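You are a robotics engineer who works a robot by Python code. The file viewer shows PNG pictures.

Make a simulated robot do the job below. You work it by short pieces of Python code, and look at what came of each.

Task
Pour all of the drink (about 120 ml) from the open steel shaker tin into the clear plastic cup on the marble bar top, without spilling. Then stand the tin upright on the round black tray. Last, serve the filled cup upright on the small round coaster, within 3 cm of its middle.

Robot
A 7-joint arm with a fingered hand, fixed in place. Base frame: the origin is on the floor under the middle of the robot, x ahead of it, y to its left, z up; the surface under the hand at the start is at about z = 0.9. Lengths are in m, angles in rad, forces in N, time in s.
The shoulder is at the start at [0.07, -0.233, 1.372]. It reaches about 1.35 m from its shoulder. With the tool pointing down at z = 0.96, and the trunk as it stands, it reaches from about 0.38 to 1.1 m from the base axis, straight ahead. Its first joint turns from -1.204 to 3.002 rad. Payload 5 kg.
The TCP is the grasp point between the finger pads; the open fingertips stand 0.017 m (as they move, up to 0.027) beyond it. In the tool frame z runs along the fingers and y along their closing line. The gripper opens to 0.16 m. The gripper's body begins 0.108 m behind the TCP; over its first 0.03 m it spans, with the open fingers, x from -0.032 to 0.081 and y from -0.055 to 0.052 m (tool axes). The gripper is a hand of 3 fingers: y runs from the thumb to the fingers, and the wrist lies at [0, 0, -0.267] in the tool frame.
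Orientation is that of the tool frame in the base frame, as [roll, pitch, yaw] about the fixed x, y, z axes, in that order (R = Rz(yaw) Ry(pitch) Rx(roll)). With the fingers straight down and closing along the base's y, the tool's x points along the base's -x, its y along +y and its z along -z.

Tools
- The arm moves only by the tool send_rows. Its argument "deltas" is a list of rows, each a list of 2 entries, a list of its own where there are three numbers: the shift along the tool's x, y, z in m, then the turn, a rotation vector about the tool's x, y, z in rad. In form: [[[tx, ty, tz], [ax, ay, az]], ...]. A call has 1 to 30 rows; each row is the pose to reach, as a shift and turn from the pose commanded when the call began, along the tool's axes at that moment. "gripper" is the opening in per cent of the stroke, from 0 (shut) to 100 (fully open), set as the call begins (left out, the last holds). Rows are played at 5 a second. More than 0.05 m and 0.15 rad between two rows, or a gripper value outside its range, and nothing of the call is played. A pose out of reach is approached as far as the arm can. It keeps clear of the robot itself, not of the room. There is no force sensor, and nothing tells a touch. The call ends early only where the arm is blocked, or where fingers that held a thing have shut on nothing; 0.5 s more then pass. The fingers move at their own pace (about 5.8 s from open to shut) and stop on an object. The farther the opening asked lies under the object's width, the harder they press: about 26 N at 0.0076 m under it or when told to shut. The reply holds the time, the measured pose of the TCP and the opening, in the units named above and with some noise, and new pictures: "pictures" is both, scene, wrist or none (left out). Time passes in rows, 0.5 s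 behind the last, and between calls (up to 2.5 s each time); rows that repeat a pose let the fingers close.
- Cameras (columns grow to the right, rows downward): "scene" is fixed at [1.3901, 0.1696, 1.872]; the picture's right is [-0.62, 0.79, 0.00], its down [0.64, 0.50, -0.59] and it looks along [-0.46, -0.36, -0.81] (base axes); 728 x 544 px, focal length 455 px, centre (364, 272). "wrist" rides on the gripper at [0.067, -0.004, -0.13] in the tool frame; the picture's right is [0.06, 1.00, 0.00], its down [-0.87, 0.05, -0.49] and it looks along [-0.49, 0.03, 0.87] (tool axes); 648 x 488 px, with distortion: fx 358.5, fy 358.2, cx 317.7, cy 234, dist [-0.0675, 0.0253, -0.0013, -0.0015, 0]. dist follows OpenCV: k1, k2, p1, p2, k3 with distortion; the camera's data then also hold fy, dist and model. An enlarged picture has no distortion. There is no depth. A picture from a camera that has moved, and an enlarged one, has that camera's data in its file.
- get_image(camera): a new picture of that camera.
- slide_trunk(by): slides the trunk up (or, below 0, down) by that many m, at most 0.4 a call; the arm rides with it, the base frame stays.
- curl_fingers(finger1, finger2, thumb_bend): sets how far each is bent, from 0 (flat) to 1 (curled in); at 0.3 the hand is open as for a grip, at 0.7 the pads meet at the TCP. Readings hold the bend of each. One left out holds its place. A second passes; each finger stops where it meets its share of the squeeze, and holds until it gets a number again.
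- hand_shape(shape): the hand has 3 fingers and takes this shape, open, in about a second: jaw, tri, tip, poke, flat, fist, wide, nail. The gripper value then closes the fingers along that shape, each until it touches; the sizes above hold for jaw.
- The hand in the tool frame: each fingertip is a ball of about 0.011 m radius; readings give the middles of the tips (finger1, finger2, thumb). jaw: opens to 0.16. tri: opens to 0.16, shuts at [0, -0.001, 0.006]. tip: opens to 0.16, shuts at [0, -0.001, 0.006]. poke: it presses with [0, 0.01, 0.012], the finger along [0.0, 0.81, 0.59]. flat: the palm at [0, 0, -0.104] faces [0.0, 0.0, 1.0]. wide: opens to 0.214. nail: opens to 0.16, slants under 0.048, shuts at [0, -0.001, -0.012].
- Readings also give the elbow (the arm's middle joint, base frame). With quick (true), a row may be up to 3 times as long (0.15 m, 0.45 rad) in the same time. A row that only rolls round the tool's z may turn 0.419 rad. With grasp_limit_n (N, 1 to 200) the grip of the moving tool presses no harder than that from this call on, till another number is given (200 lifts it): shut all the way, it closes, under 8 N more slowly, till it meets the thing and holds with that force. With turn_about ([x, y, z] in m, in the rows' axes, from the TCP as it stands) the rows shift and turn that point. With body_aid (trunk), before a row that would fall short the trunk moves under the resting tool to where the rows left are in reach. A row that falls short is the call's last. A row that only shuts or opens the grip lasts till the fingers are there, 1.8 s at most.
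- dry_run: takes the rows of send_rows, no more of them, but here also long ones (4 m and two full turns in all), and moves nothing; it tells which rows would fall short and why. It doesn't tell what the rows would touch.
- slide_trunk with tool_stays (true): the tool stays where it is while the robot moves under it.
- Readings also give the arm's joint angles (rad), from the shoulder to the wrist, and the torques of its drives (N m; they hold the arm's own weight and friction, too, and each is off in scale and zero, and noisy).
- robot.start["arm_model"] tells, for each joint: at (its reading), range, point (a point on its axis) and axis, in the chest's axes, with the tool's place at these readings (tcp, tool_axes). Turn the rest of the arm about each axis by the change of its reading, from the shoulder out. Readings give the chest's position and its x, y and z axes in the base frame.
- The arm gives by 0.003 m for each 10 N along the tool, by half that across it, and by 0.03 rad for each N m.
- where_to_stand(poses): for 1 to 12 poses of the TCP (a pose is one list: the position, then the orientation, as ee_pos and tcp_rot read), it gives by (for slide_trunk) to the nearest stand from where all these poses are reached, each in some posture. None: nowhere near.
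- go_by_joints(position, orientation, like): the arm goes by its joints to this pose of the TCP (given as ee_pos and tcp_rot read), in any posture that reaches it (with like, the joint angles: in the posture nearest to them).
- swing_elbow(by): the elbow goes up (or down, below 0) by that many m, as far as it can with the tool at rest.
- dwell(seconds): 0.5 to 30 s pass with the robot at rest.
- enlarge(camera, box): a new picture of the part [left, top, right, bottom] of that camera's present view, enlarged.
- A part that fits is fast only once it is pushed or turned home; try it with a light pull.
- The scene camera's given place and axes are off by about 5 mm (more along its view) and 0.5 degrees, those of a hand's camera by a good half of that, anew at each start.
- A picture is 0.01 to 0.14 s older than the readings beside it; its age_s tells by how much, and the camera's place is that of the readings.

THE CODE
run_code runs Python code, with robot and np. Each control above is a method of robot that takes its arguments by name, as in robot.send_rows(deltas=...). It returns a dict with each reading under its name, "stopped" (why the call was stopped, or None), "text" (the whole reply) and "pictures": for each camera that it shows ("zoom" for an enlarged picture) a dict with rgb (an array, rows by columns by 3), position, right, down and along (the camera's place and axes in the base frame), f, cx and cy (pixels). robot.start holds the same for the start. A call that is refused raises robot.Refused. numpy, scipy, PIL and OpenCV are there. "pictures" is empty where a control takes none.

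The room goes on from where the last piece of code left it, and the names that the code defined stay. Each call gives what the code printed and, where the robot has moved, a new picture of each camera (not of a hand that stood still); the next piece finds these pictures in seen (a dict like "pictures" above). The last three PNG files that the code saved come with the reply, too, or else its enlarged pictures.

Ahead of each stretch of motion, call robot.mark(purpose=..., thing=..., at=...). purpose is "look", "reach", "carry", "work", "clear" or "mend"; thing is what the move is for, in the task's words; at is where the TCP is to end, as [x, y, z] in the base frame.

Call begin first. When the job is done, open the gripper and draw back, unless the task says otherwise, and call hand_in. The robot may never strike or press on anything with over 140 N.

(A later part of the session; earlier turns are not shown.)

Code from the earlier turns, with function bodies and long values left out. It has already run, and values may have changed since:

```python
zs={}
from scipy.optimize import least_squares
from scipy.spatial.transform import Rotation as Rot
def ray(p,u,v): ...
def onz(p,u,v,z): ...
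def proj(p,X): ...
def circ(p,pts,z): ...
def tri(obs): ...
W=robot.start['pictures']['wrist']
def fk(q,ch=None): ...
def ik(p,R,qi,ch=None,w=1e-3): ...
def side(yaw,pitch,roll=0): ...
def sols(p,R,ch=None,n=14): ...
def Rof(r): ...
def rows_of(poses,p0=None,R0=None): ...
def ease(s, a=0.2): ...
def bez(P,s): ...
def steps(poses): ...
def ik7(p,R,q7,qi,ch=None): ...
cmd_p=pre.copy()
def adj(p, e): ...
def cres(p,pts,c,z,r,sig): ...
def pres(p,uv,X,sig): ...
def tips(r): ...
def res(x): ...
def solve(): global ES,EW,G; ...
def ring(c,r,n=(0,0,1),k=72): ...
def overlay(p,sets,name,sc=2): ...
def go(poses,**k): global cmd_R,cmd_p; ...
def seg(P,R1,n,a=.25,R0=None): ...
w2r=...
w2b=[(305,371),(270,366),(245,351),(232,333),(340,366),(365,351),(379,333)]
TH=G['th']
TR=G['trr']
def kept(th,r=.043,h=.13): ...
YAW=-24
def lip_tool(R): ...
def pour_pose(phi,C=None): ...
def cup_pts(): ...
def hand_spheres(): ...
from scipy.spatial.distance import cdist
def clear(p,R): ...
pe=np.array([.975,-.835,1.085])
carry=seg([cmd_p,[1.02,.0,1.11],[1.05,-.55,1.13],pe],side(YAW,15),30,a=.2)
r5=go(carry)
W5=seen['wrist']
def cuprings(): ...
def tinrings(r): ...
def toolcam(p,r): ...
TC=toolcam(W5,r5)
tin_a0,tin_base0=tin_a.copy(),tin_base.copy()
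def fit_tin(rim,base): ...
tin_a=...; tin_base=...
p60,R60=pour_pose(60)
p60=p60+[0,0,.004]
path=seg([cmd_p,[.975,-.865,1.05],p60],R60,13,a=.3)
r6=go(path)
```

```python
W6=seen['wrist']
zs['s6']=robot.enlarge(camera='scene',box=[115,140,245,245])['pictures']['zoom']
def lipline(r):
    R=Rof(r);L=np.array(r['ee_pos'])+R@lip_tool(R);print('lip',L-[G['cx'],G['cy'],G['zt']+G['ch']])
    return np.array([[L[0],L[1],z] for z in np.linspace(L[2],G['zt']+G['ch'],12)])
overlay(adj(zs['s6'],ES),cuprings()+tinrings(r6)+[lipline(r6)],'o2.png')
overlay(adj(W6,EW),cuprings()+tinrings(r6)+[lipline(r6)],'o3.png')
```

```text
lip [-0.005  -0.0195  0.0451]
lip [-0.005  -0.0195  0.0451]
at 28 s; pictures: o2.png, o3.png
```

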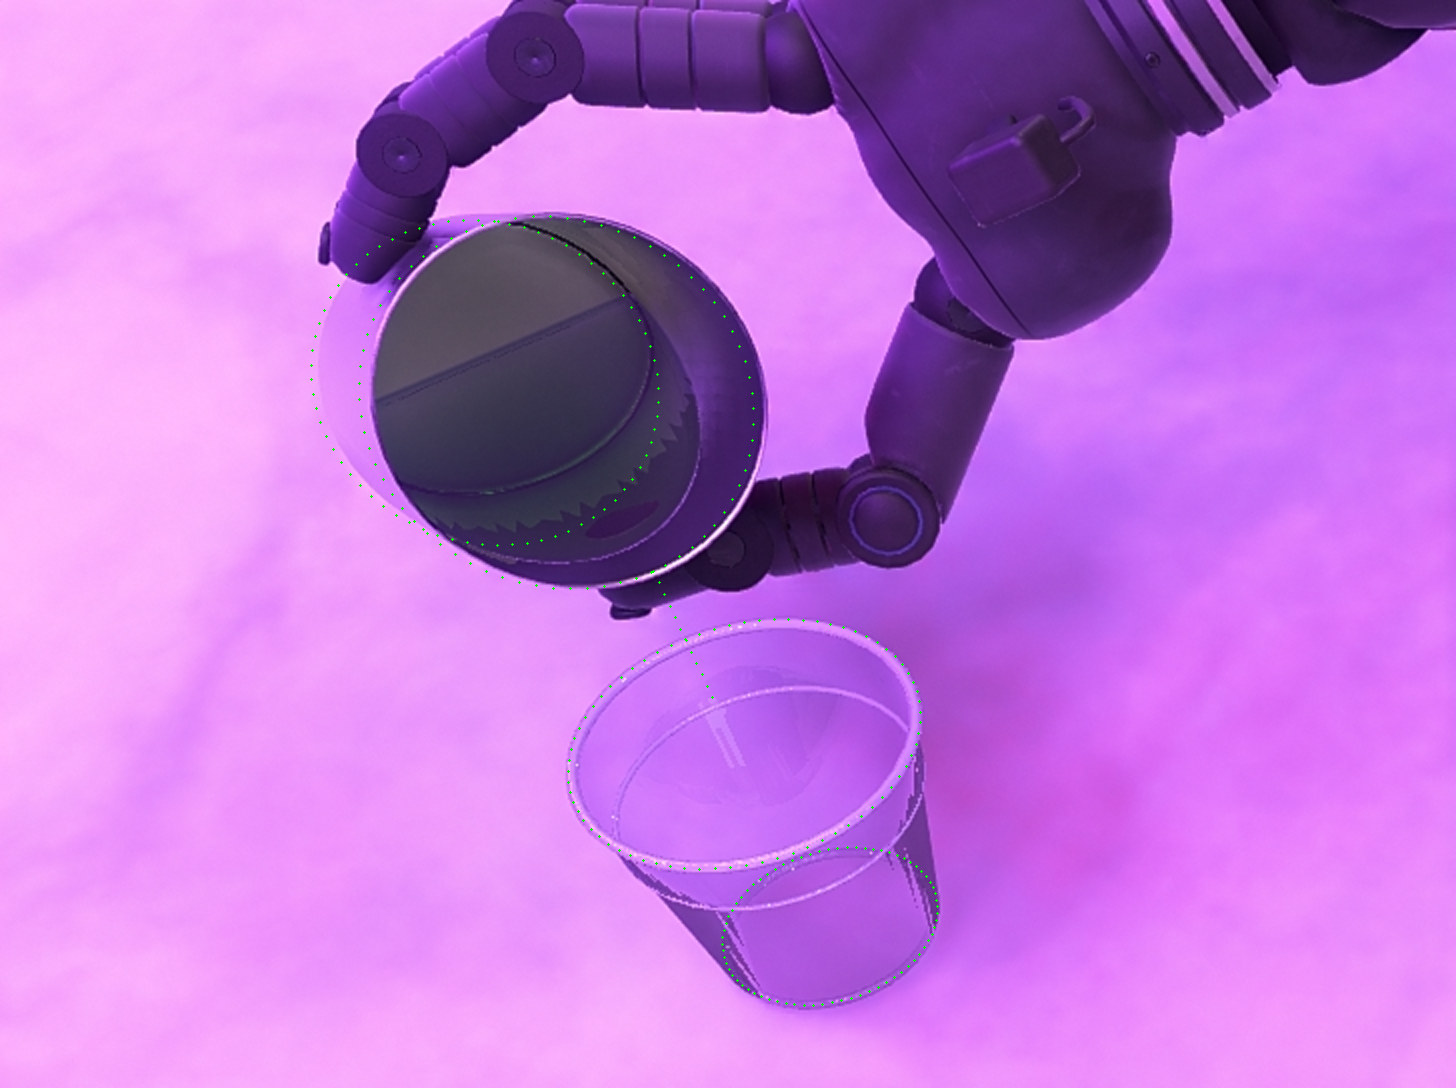

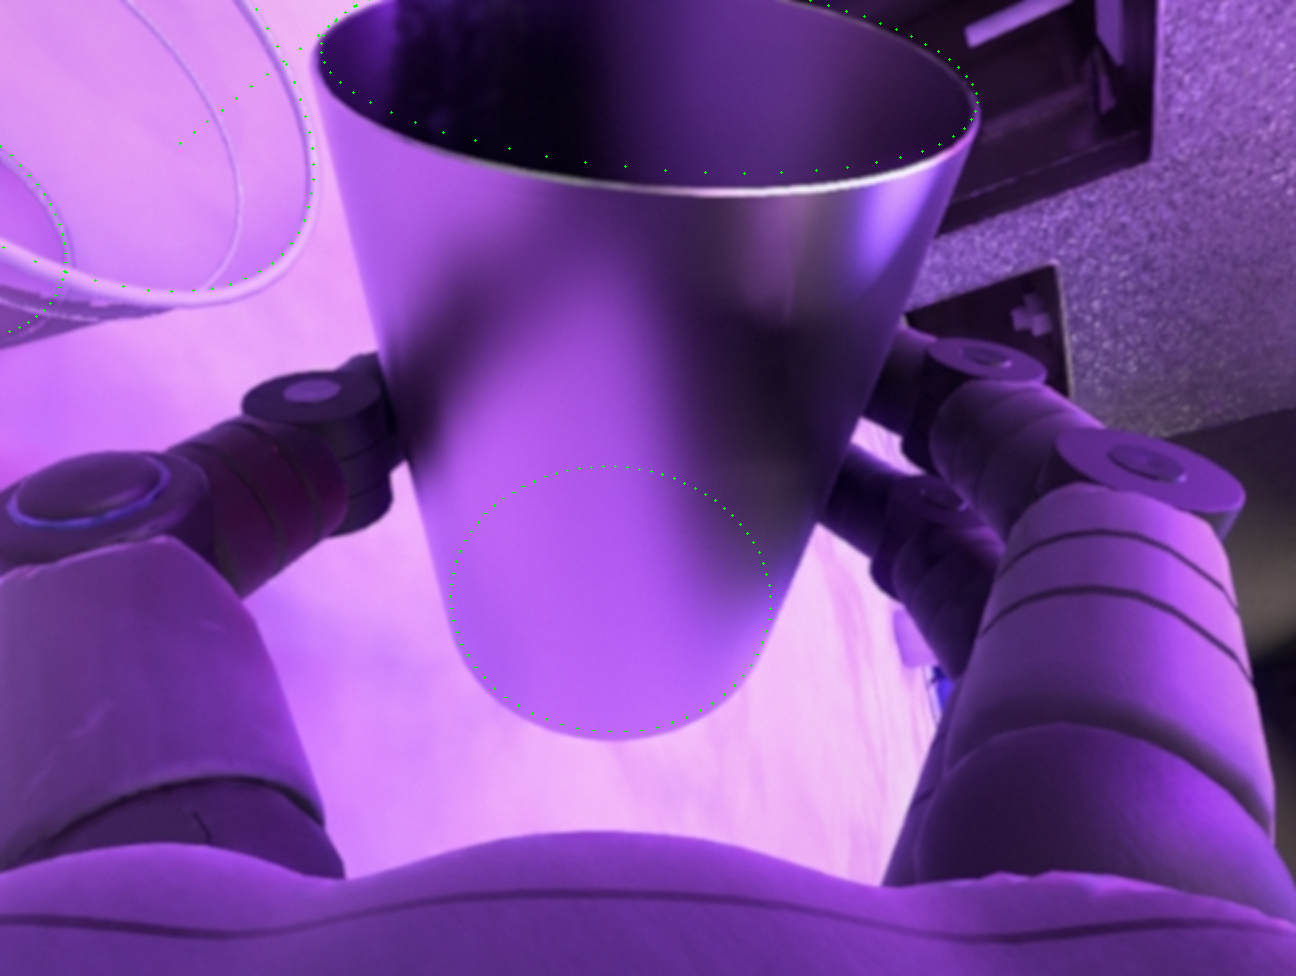

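```python
Cc=np.array([G['cx'],G['cy'],G['zt']+G['ch']])+.002*np.array([np.cos(np.radians(YAW)),np.sin(np.radians(YAW)),0])
inc=np.r_[2,3.5,3.5,2.5,1.5,1,np.linspace(.75,.95,12),np.linspace(1.0,2.2,12)]
phis=60+np.cumsum(inc);print(phis)
path=[pour_pose(a,Cc) for a in phis]
print(steps(path),np.min([clear(*c) for c in path],0))
r7=go(path)
zs['s7']=robot.enlarge(camera='scene',box=[115,140,245,245])['pictures']['zoom']
overlay(zs['s7'],[],'o2.png')
```

```text
[ 62.      65.5     69.      71.5     73.      74.      74.75    75.5182  76.3045  77.1091  77.9318  78.7727  79.6318  80.5091  81.4045  82.3182  83.25
  84.2     85.2     86.3091  87.5273  88.8545  90.2909  91.8364  93.4909  95.2545  97.1273  99.1091 101.2    103.4   ]
(np.float64(0.004389713258285769), 0.06108652381980162) [0.0151 0.0142 0.0423]
t: 34.0
ee_pos: [1.0085, -0.8205, 1.0486]
tcp_rot: [1.843, 0.226, 1.212]
finger_gap: 0.0801
shape: jaw
bend: [0.5, 0.5, 0.5]
fingertips: [[0.0153, 0.0512, 0.0065], [-0.0151, 0.0514, 0.0058], [0.0001, -0.0521, 0.0049]]
joint angles: [0.726, 1.157, -0.84, 1.382, -0.003, -0.552, 1.148]
joint torques: [54.03, 43.43, 25.93, 5.94, 3.47, 0.7, -0.03]
elbow: [0.2569, -0.7354, 1.1973]
joints allow a turn about the tool's z of: [6.109, -4.887]
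trunk travel left (down, up): [-0.762, 0.178]
chest position: [0.0059, -0.0083, 1.3706]
chest axes: [[1.0, 0.0, -0.0038], [0.0, 1.0, 0.0065], [0.0038, -0.0065, 1.0]]
stopped None err [-0.0004  0.0008  0.0003] [ 0.0009  0.0032 -0.0023]
at 34 s; pictures: scene, wrist, o2.png
```

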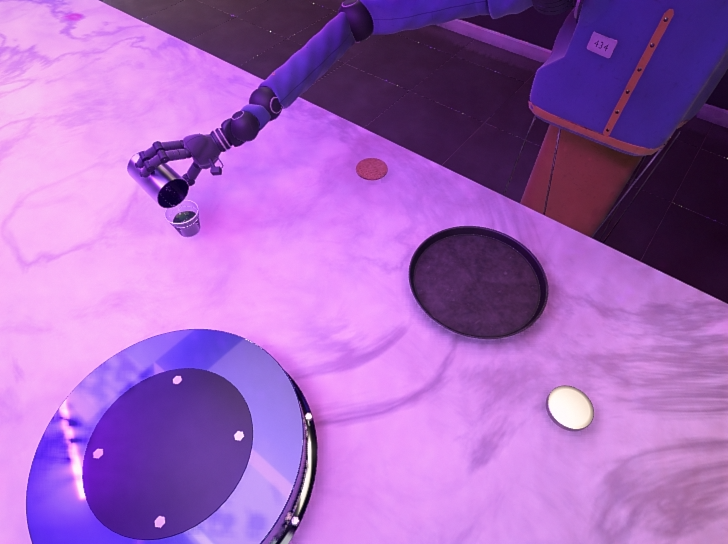

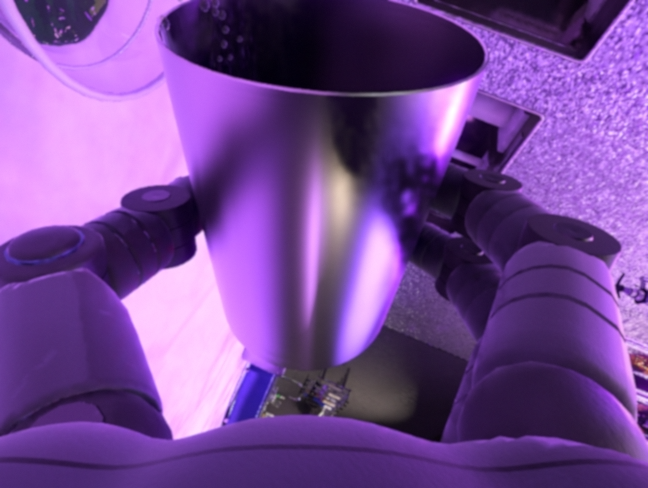

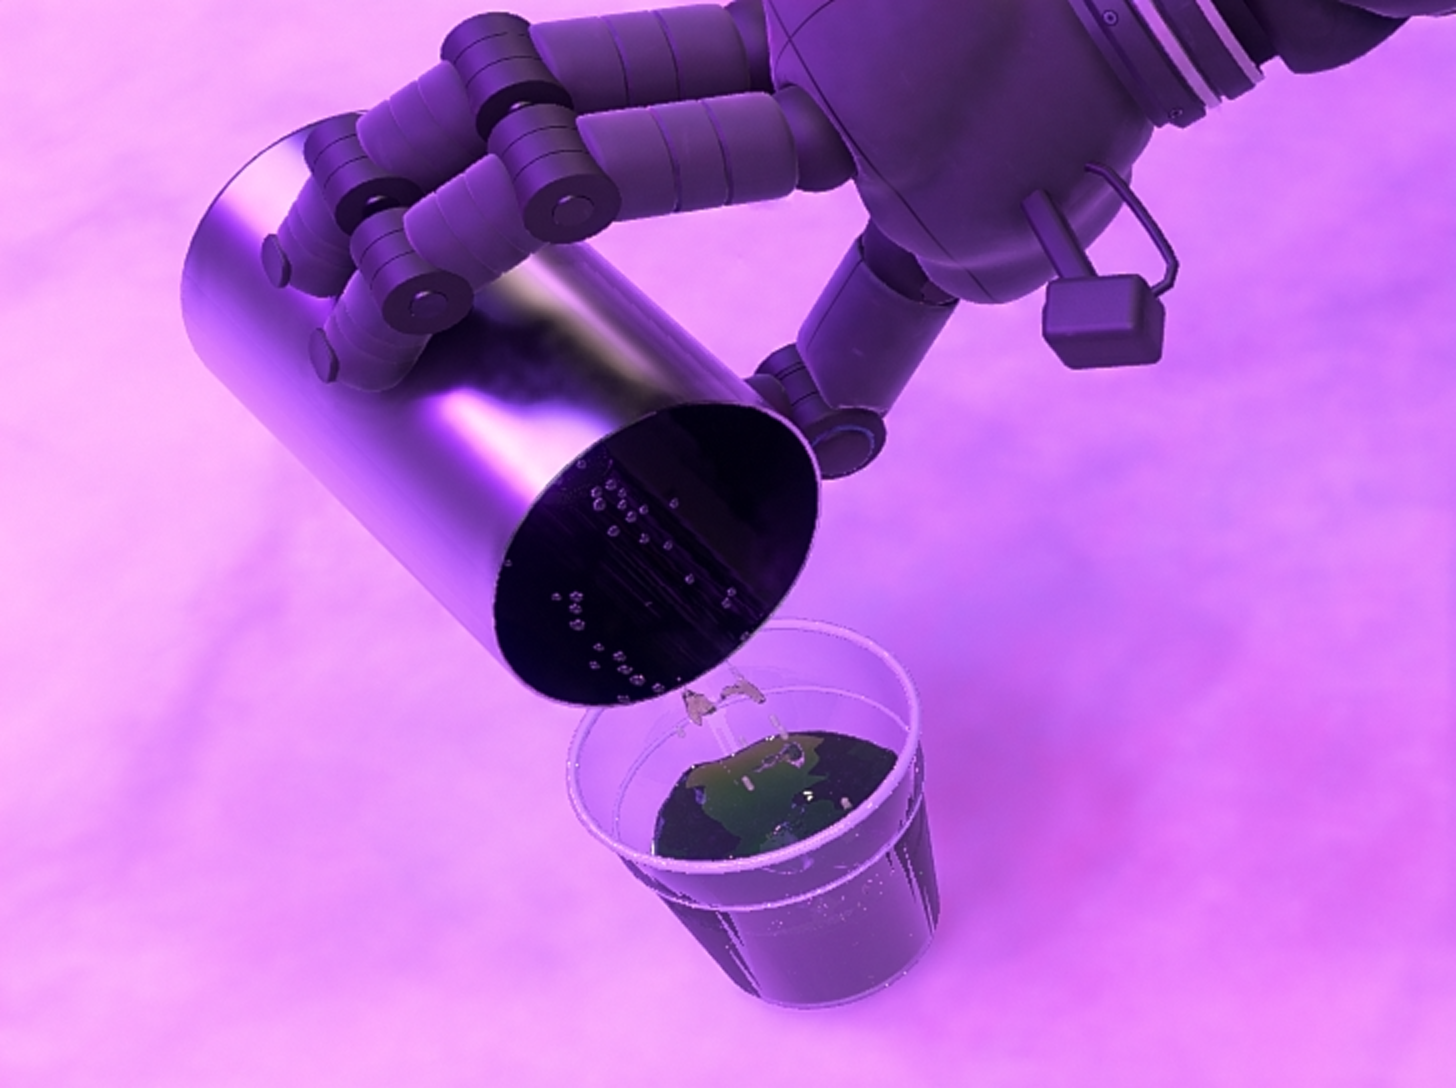

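```python
phis=103.4+(122-103.4)*ease(np.arange(1,7)/6,.3)
path=[pour_pose(a,Cc) for a in phis];path+=[path[-1]]*6
print(steps(path),np.min([clear(*c) for c in path],0))
r8=go(path)
zs['s8']=robot.enlarge(camera='scene',box=[115,140,245,245])['pictures']['zoom']
overlay(zs['s8'],[],'o2.png')
```

```text
(np.float64(0.006366451215448782), 0.07729315258832052) [0.0253 0.0301 0.0774]
t: 39.2
ee_pos: [1.0174, -0.8016, 1.065]
tcp_rot: [1.876, 0.534, 1.312]
finger_gap: 0.0802
shape: jaw
bend: [0.5, 0.5, 0.5]
fingertips: [[0.0153, 0.0512, 0.0065], [-0.0151, 0.0514, 0.0058], [0.0001, -0.0521, 0.0049]]
joint angles: [0.792, 1.164, -0.913, 1.408, -0.01, -0.585, 0.859]
joint torques: [52.96, 38.39, 25.12, 5.73, 3.24, 0.47, 0.05]
elbow: [0.2654, -0.7372, 1.2135]
joints allow a turn about the tool's z of: [6.283, -4.538]
trunk travel left (down, up): [-0.762, 0.178]
chest position: [0.006, -0.0083, 1.3706]
chest axes: [[1.0, 0.0, -0.004], [0.0, 1.0, 0.0065], [0.004, -0.0065, 1.0]]
stopped None err [0.0005 0.0001 0.0009] [ 0.0031 -0.0015  0.0002]
at 39 s; pictures: scene, wrist, o2.png
```

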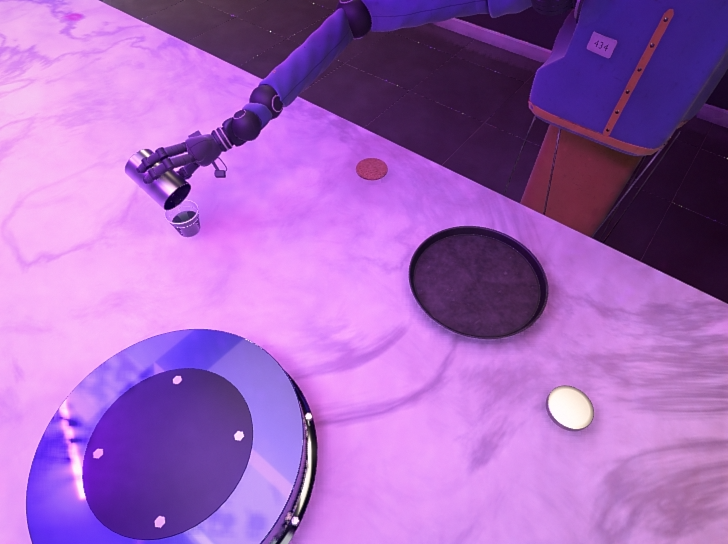

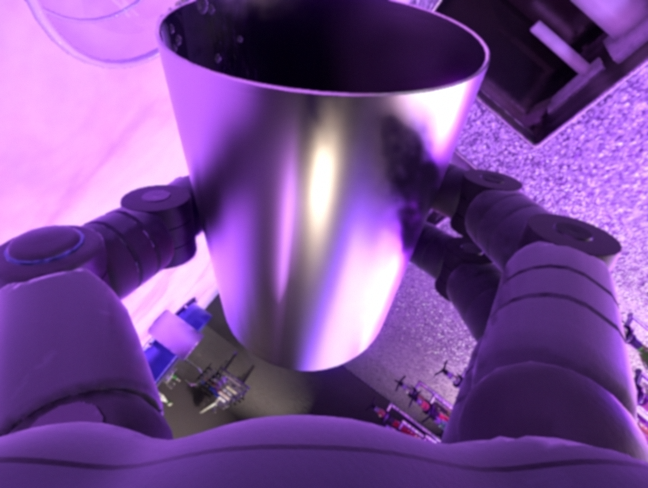

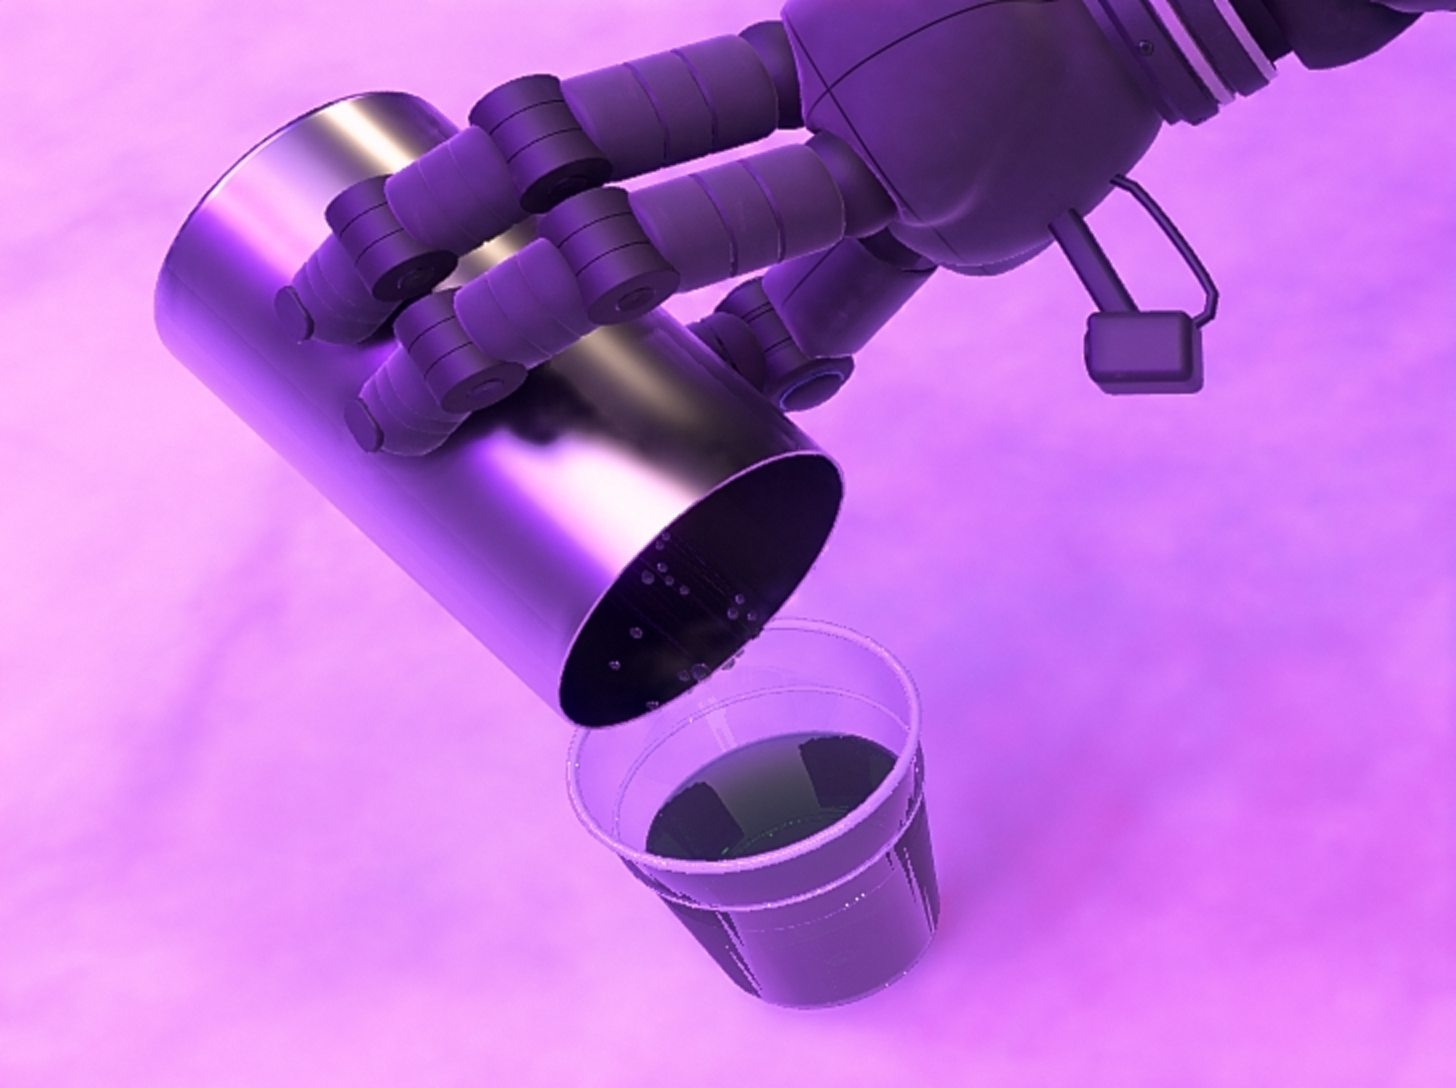

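```python
TC=toolcam(W,robot.start);print(TC['position'],TC['along'])
TC=toolcam(r8['pictures']['wrist'],r8) if r8['pictures'] else TC;print(TC['position'],TC['along'])
b0,a0=fit_tin(w2r,w2b)
w5r=np.array([(316,62),(350,14),(400,135),(500,168),(600,185),(720,191),(850,180),(940,155),(977,115),(930,60),(850,22),(780,1)])/2;w5b=np.array([(612,740),(540,728),(490,696),(680,730),(730,698),(757,664)])/2
b1,a1=fit_tin(w5r,w5b)
tin_base=tin_base0+b1-b0;tin_a=tin_a0+a1-a0;tin_a/=np.linalg.norm(tin_a);print(tin_base,tin_a)
TP=np.vstack([ring(tin_base+tin_a*TH*s,TR,tin_a) for s in np.linspace(0,1,27)])
PP=np.degrees(np.arcsin(-tin_a[2]));print(PP)
TY=32
above=np.array([.695,-.02,.995]);place=np.array([.695,-.02,.966])
n=30;k=np.arange(1,n+1)
roll=122*(1-ease(np.clip(k/21,0,1),.15))
s=ease(np.clip((k-5)/25,0,1),.2)
p_hold=pour_pose(roll[4],Cc)[0]+[0,0,.02]
path=[]
for i in range(n):
    if i<5: p=pour_pose(roll[i],Cc)[0]+[0,0,.02*((i+1)/5)**1.5]
    else: p=bez([p_hold,p_hold+[-.06,0,.14],[.72,-.1,1.14],above],s[i])
    path.append((p,side(YAW+(TY-YAW)*s[i],15+(PP-15)*s[i],-roll[i])))
# even out speed by arc length
def arcbez(P,ss):
    u=np.linspace(0,1,400);X=np.array([bez(P,t) for t in u]);L=np.r_[0,np.cumsum(np.linalg.norm(np.diff(X,axis=0),axis=1))]
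    return [bez(P,np.interp(t*L[-1],L,u)) for t in ss]
X=arcbez([p_hold,p_hold+[-.06,0,.14],[.72,-.1,1.14],above],s)
path=[(path[i][0] if i<5 else X[i],path[i][1]) for i in range(n)]
print(steps(path));print(np.array([np.r_[c[0],clear(*c)] for c in path]))
Rt=side(TY,PP)
print(robot.dry_run(deltas=rows_of(path[1::2]+[(place,Rt),(place-.09*Rt[:,2]+[0,0,.03],Rt)]))['text'])
```

```text
[ 0.0662 -0.0006 -0.1386] [-0.4914  0.0294  0.8704]
[ 0.0662 -0.0006 -0.1386] [-0.4914  0.0294  0.8704]
[ 0.0004  0.0016 -0.0008 -0.0017 -0.0084] 22.115985673060788
[ 0.0002  0.0012 -0.0008  0.0125  0.0024] 6.29655381432824
[-0.0585 -0.0017  0.0157] [ 0.9604  0.0132 -0.2783]
16.155945208087005
(np.float64(0.04636095592302715), 0.11928860994022857)
[[ 1.0181 -0.8045  1.0657  0.0339  0.0438  0.094 ]
 [ 1.0168 -0.8079  1.0665  0.0362  0.0435  0.0973]
 [ 1.0144 -0.8134  1.0663  0.0381  0.0419  0.0971]
 [ 1.0113 -0.8209  1.0649  0.0397  0.0399  0.093 ]
 [ 1.0079 -0.8282  1.0634  0.0418  0.0384  0.0898]
 [ 1.006  -0.828   1.0677  0.0498  0.0362  0.0932]
 [ 0.9997 -0.8246  1.0796  0.0638  0.0425  0.1054]
 [ 0.9885 -0.8124  1.0956  0.0777  0.0557  0.1227]
 [ 0.9734 -0.7883  1.111   0.0834  0.0727  0.1404]
 [ 0.9553 -0.753   1.1237  0.0835  0.0921  0.1525]
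 [ 0.9365 -0.7115  1.1325  0.0906  0.115   0.1582]
 [ 0.9187 -0.6691  1.1378  0.1061  0.1473  0.1615]
 [ 0.9016 -0.6261  1.1406  0.1317  0.1857  0.1632]
 [ 0.885  -0.5828  1.1416  0.1616  0.2096  0.164 ]
 [ 0.8689 -0.5393  1.1411  0.1932  0.2296  0.1643]
 [ 0.8531 -0.4958  1.1391  0.2281  0.2548  0.1642]
 [ 0.8377 -0.4522  1.1359  0.2672  0.2846  0.1638]
 [ 0.8225 -0.4086  1.1315  0.31    0.3181  0.1632]
 [ 0.8075 -0.3651  1.126   0.3547  0.3548  0.1612]
 [ 0.7928 -0.3217  1.1192  0.3994  0.3916  0.1567]
 [ 0.7783 -0.2784  1.1111  0.443   0.4292  0.1483]
 [ 0.7641 -0.2353  1.1015  0.4859  0.4672  0.1388]
 [ 0.7501 -0.1926  1.0903  0.5288  0.5033  0.1276]
 [ 0.7364 -0.1503  1.0769  0.5714  0.5391  0.1142]
 [ 0.7231 -0.109   1.0607  0.6135  0.5748  0.0981]
 [ 0.7117 -0.0731  1.0427  0.6503  0.606   0.08  ]
 [ 0.7035 -0.0471  1.0252  0.6772  0.6288  0.0625]
 [ 0.6983 -0.0306  1.0098  0.6941  0.6432  0.0471]
 [ 0.6957 -0.0223  0.9989  0.7025  0.6503  0.0363]
 [ 0.695  -0.02    0.995   0.7049  0.6523  0.0323]]
every row is in reach
fingertips at the last pose, as now bent (base frame): [[0.657, -0.104, 1.034], [0.651, -0.109, 1.005], [0.598, -0.019, 1.02]]
at 39 s; pictures: scene, wrist
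```

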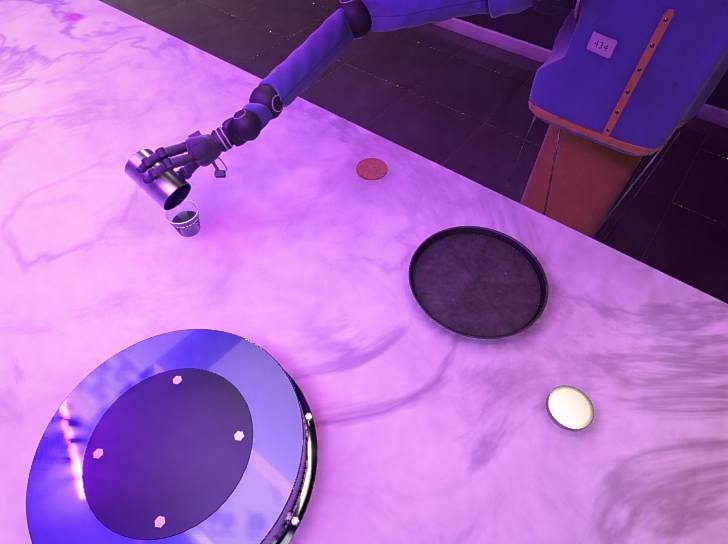

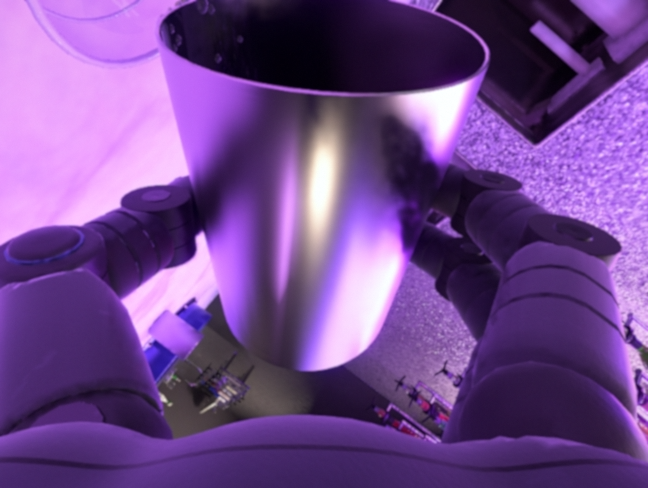

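```python
robot.mark(purpose='carry',thing='steel shaker tin to the round black tray',at=place.tolist())
r9=go(path)
W9=r9['pictures']['wrist']
zs['s9']=robot.enlarge(camera='scene',box=[380,180,580,350])['pictures']['zoom']
overlay(adj(zs['s9'],ES),tinrings(r9),'o2.png')
overlay(adj(W9,EW),[ring([.6817,-.0244,.906],.1594,k=150),ring([.6824,-.0232,.925],.1736,k=150)],'o3.png')
```

```text
t: 45.6
ee_pos: [0.6958, -0.0181, 0.9967]
tcp_rot: [-3.129, -1.286, 0.545]
finger_gap: 0.0801
shape: jaw
bend: [0.5, 0.5, 0.5]
fingertips: [[0.0153, 0.0512, 0.0065], [-0.0151, 0.0514, 0.0058], [0.0001, -0.0521, 0.0049]]
joint angles: [0.265, 0.714, -0.805, 2.3, 0.037, -0.763, 2.267]
joint torques: [37.32, 17.54, 16.07, 18.7, 1.98, 2.0, 0.13]
elbow: [0.2111, -0.5817, 0.9499]
joints allow a turn about the tool's z of: [0.873, -5.411]
trunk travel left (down, up): [-0.762, 0.178]
chest position: [0.0034, -0.0051, 1.3713]
chest axes: [[1.0, 0.0001, -0.0028], [-0.0001, 1.0, 0.0039], [0.0028, -0.0039, 1.0]]
stopped None err [0.0008 0.0019 0.0017] [ 0.0015  0.0042 -0.0014]
Traceback (most recent call last):
  File "code24", line 4, in <module>
    W9=r9['pictures']['wrist']
       ~~~~~~~~~~~~~~^^^^^^^^^
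KeyError: 'wrist'
at 46 s; pictures: scene, wrist
```

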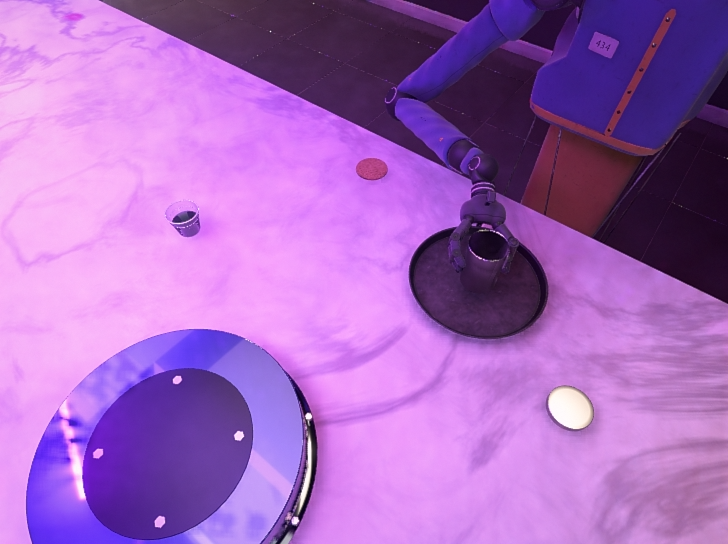

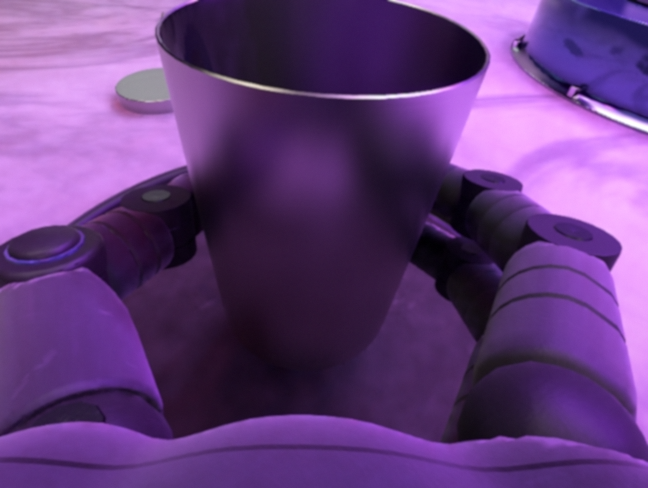

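```python
W9=seen['wrist']
zs['s9']=robot.enlarge(camera='scene',box=[380,180,580,350])['pictures']['zoom']
def bright(p,g=.55):
    d=dict(p);d['rgb']=(255*(p['rgb']/255.)**g).astype(np.uint8);return d
overlay(bright(adj(zs['s9'],ES)),tinrings(r9),'o2.png')
overlay(bright(adj(W9,EW)),[ring([.6817,-.0244,.906],.1594,k=150),ring([.6824,-.0232,.925],.1736,k=150)],'o3.png')
overlay(bright(adj(zs['tray'],ES)),[],'o1.png')
q=np.array(r9['joint angles']);print(fk(q)[2])
q2,e=ik(place,Rt,q);print(q2,fk(q2)[2])
```

```text
[[ 0.0693 -0.1455  1.3719]
 [ 0.0693 -0.2334  1.372 ]
 [ 0.1025 -0.3438  1.2491]
 [ 0.2103 -0.5807  0.952 ]
 [ 0.4305 -0.228   1.0442]
 [ 0.4757 -0.1505  1.0728]
 [ 0.5205 -0.1226  1.0573]]
[ 0.2268  0.7146 -0.8129  2.2566  0.0806 -0.6939  2.2216] [[ 0.0693 -0.1455  1.3719]
 [ 0.0693 -0.2334  1.372 ]
 [ 0.0978 -0.3438  1.2479]
 [ 0.1939 -0.5808  0.9469]
 [ 0.4268 -0.2307  1.0144]
 [ 0.4778 -0.1558  1.0402]
 [ 0.5225 -0.1277  1.0249]]
at 46 s; pictures: o2.png, o3.png, o1.png
```

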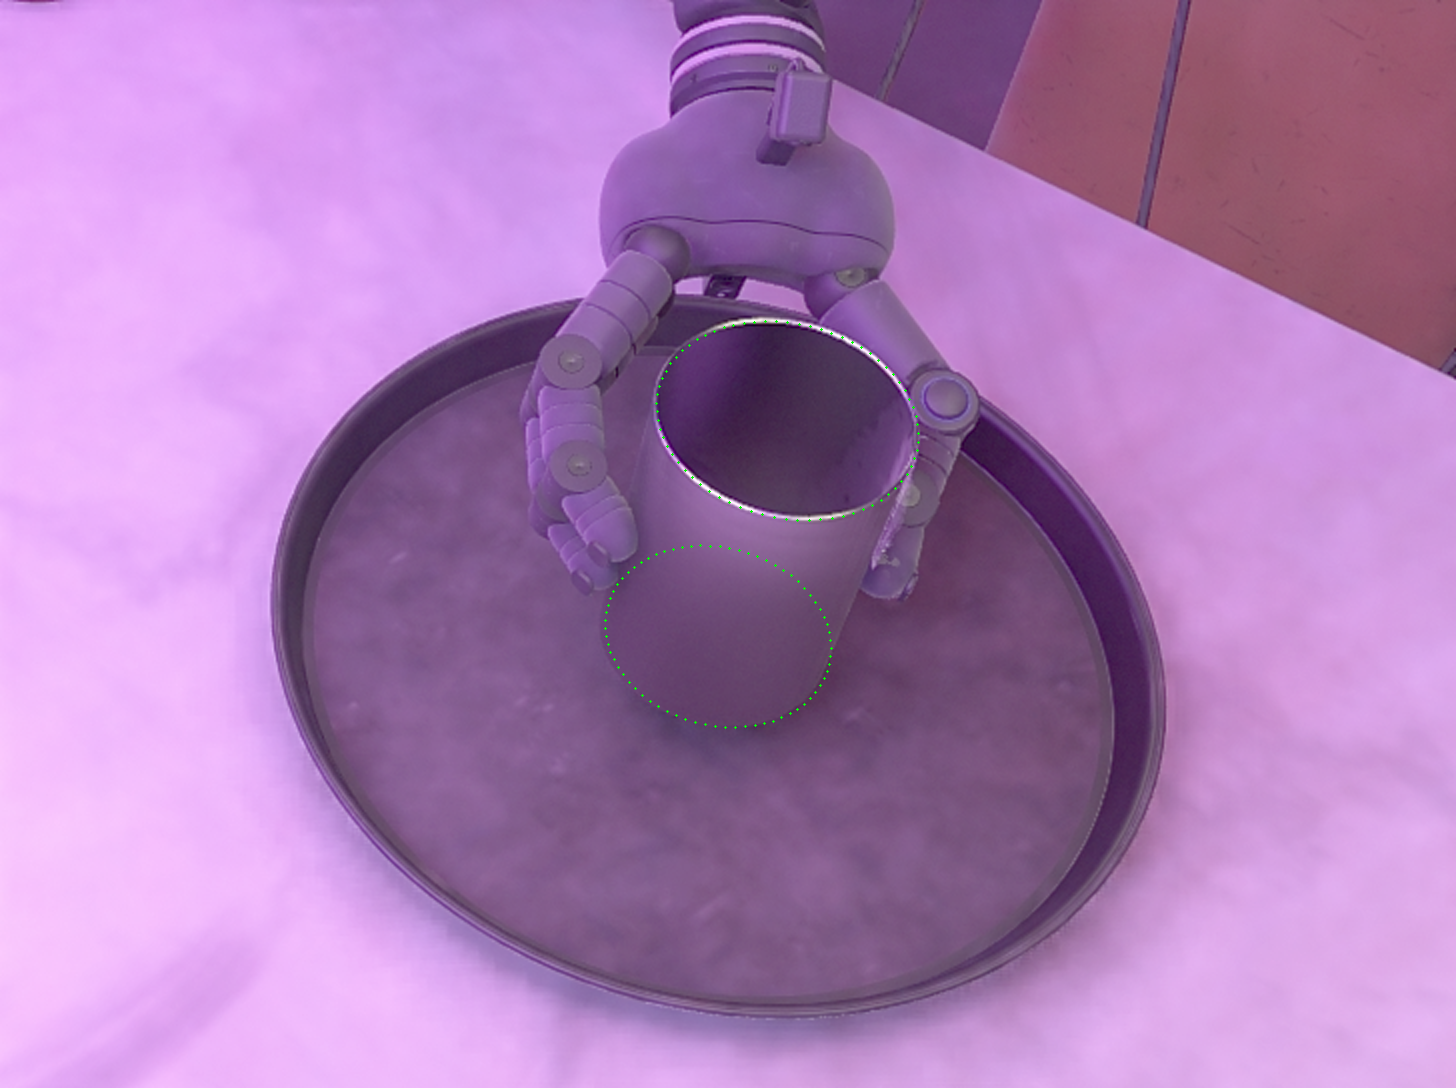

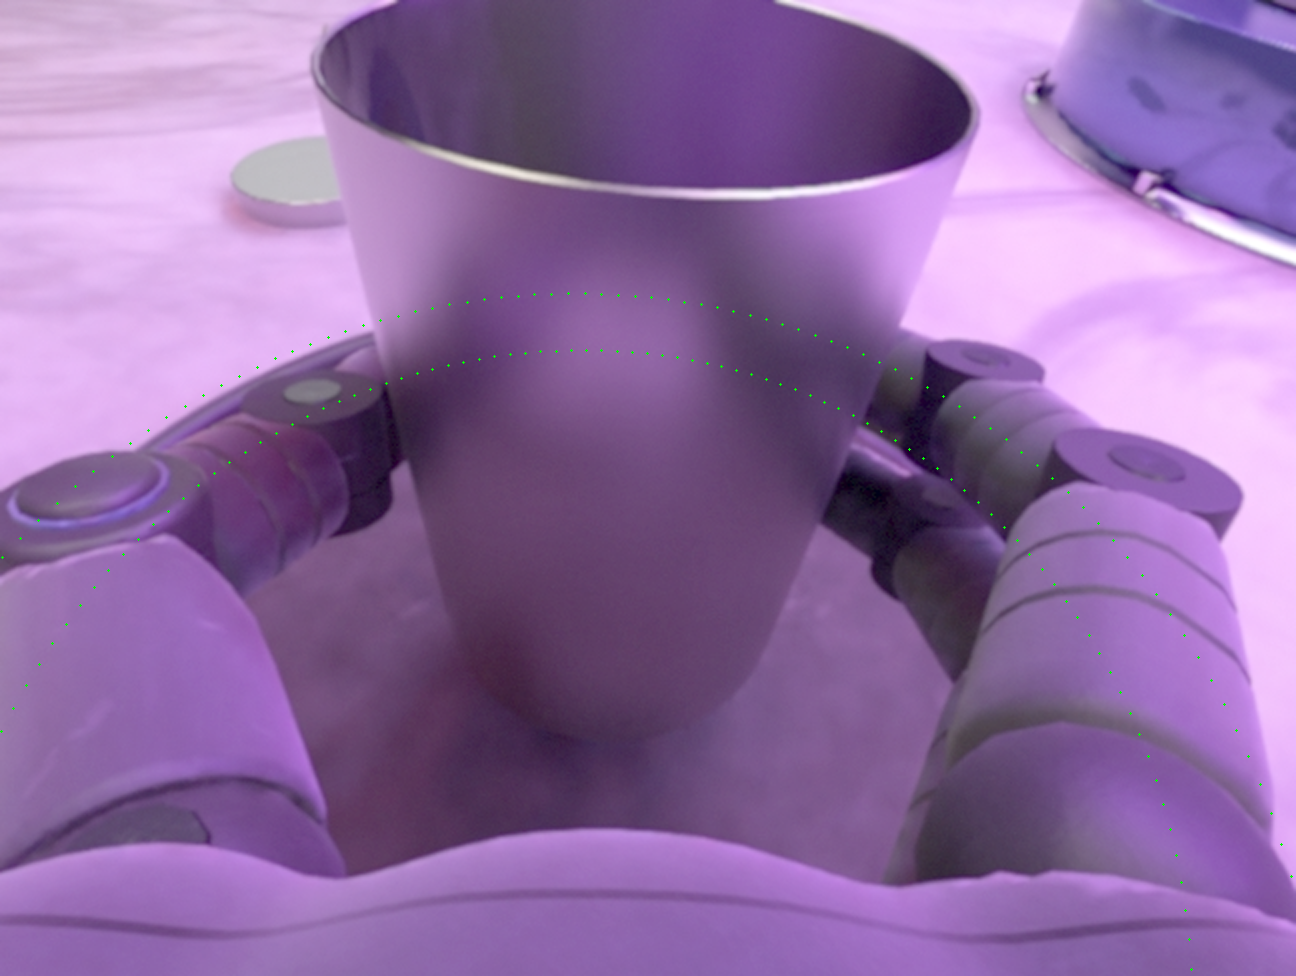

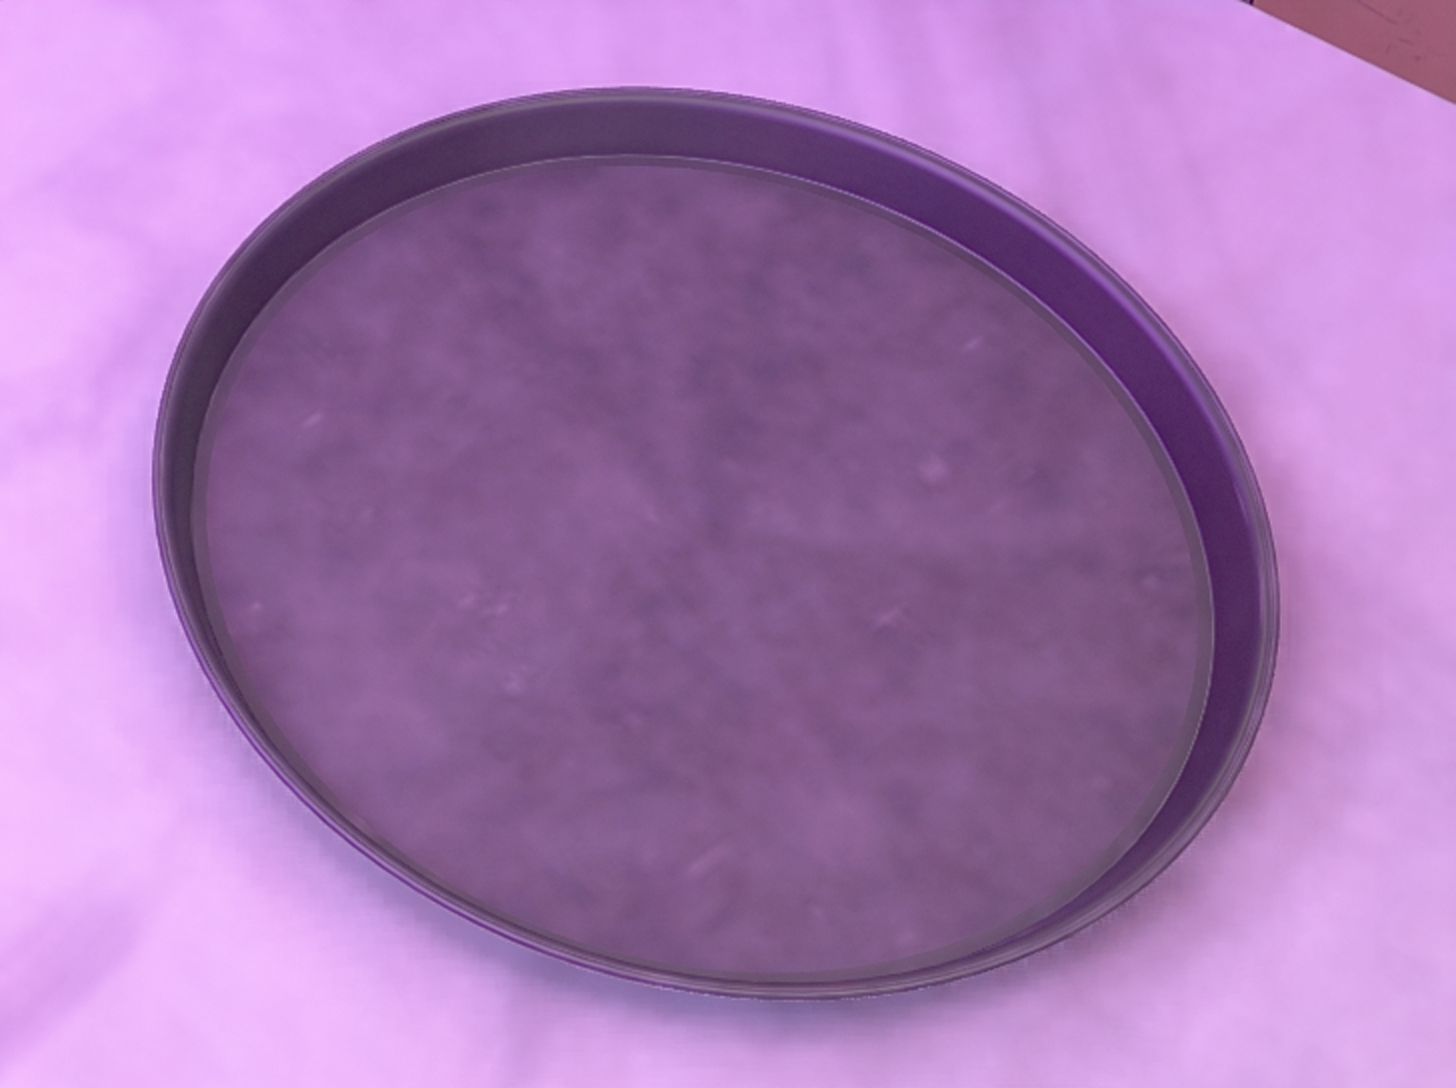

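```python
Zt=adj(zs['tray'],ES);Wa=adj(W9,EW)
for uv in [(707,858),(513,683),(886,618),(817,912),(468,601)]:
    print(uv,proj(Wa,onz(Zt,uv[0]/2,uv[1]/2,.905))*2)
print(tri([(Zt,707/2,858/2),(Wa,410/2,608/2)]))
print(tri([(Zt,513/2,683/2),(Wa,795/2,598/2)]))
print(Rt@tin_base,Rt@tin_a,Wa['position'])
```

```text
(707, 858) [[614.9188 415.399 ]]
(513, 683) [[771.6512 532.3529]]
(886, 618) [[411.4099 603.7734]]
(817, 912) [[540.2316 386.8655]]
(468, 601) [[823.5034 605.0433]]
(array([0.7124, 0.0517, 0.8324]), [np.float64(0.0322), np.float64(0.0322)])
(array([ 0.7544, -0.0513,  0.8883]), [np.float64(0.0067), np.float64(0.0067)])
[-0.0019  0.0008 -0.0605] [ 0.007  -0.0112  0.9999] [ 0.6    -0.0783  1.0962]
at 46 s; pictures: none, as the robot has not moved
```

```python
print(tri([(Zt,886/2,618/2),(Wa,410/2,608/2)]))
place=np.array([.695,-.02,.9638]);Rt=side(TY,PP,-.5)
path=[(cmd_p+(place-cmd_p)*s,Rt) for s in [.15,.42,.68,.85,.95,1]]
r10=go(path)
zs['s10']=robot.enlarge(camera='scene',box=[420,215,550,315])['pictures']['zoom']
overlay(bright(adj(zs['s10'],ES)),[],'o2.png')
```

```text
(array([0.6708, 0.0384, 0.9038]), [np.float64(0.0001), np.float64(0.0001)])
t: 47.6
ee_pos: [0.6962, -0.0189, 0.9656]
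tcp_rot: [3.128, -1.288, 0.569]
finger_gap: 0.0802
shape: jaw
bend: [0.5, 0.5, 0.5]
fingertips: [[0.0153, 0.0512, 0.0065], [-0.0151, 0.0514, 0.0058], [0.0001, -0.0521, 0.0049]]
joint angles: [0.223, 0.703, -0.812, 2.262, 0.084, -0.707, 2.201]
joint torques: [31.78, 18.92, 13.9, 15.25, 1.4, 1.28, 0.07]
elbow: [0.1929, -0.5743, 0.9439]
joints allow a turn about the tool's z of: [0.873, -5.411]
trunk travel left (down, up): [-0.762, 0.178]
chest position: [0.0029, -0.005, 1.3714]
chest axes: [[1.0, 0.0, -0.0024], [0.0, 1.0, 0.0038], [0.0024, -0.0038, 1.0]]
stopped None err [0.0012 0.0011 0.0018] [ 0.0035  0.0031 -0.005 ]
at 48 s; pictures: scene, wrist, o2.png
```

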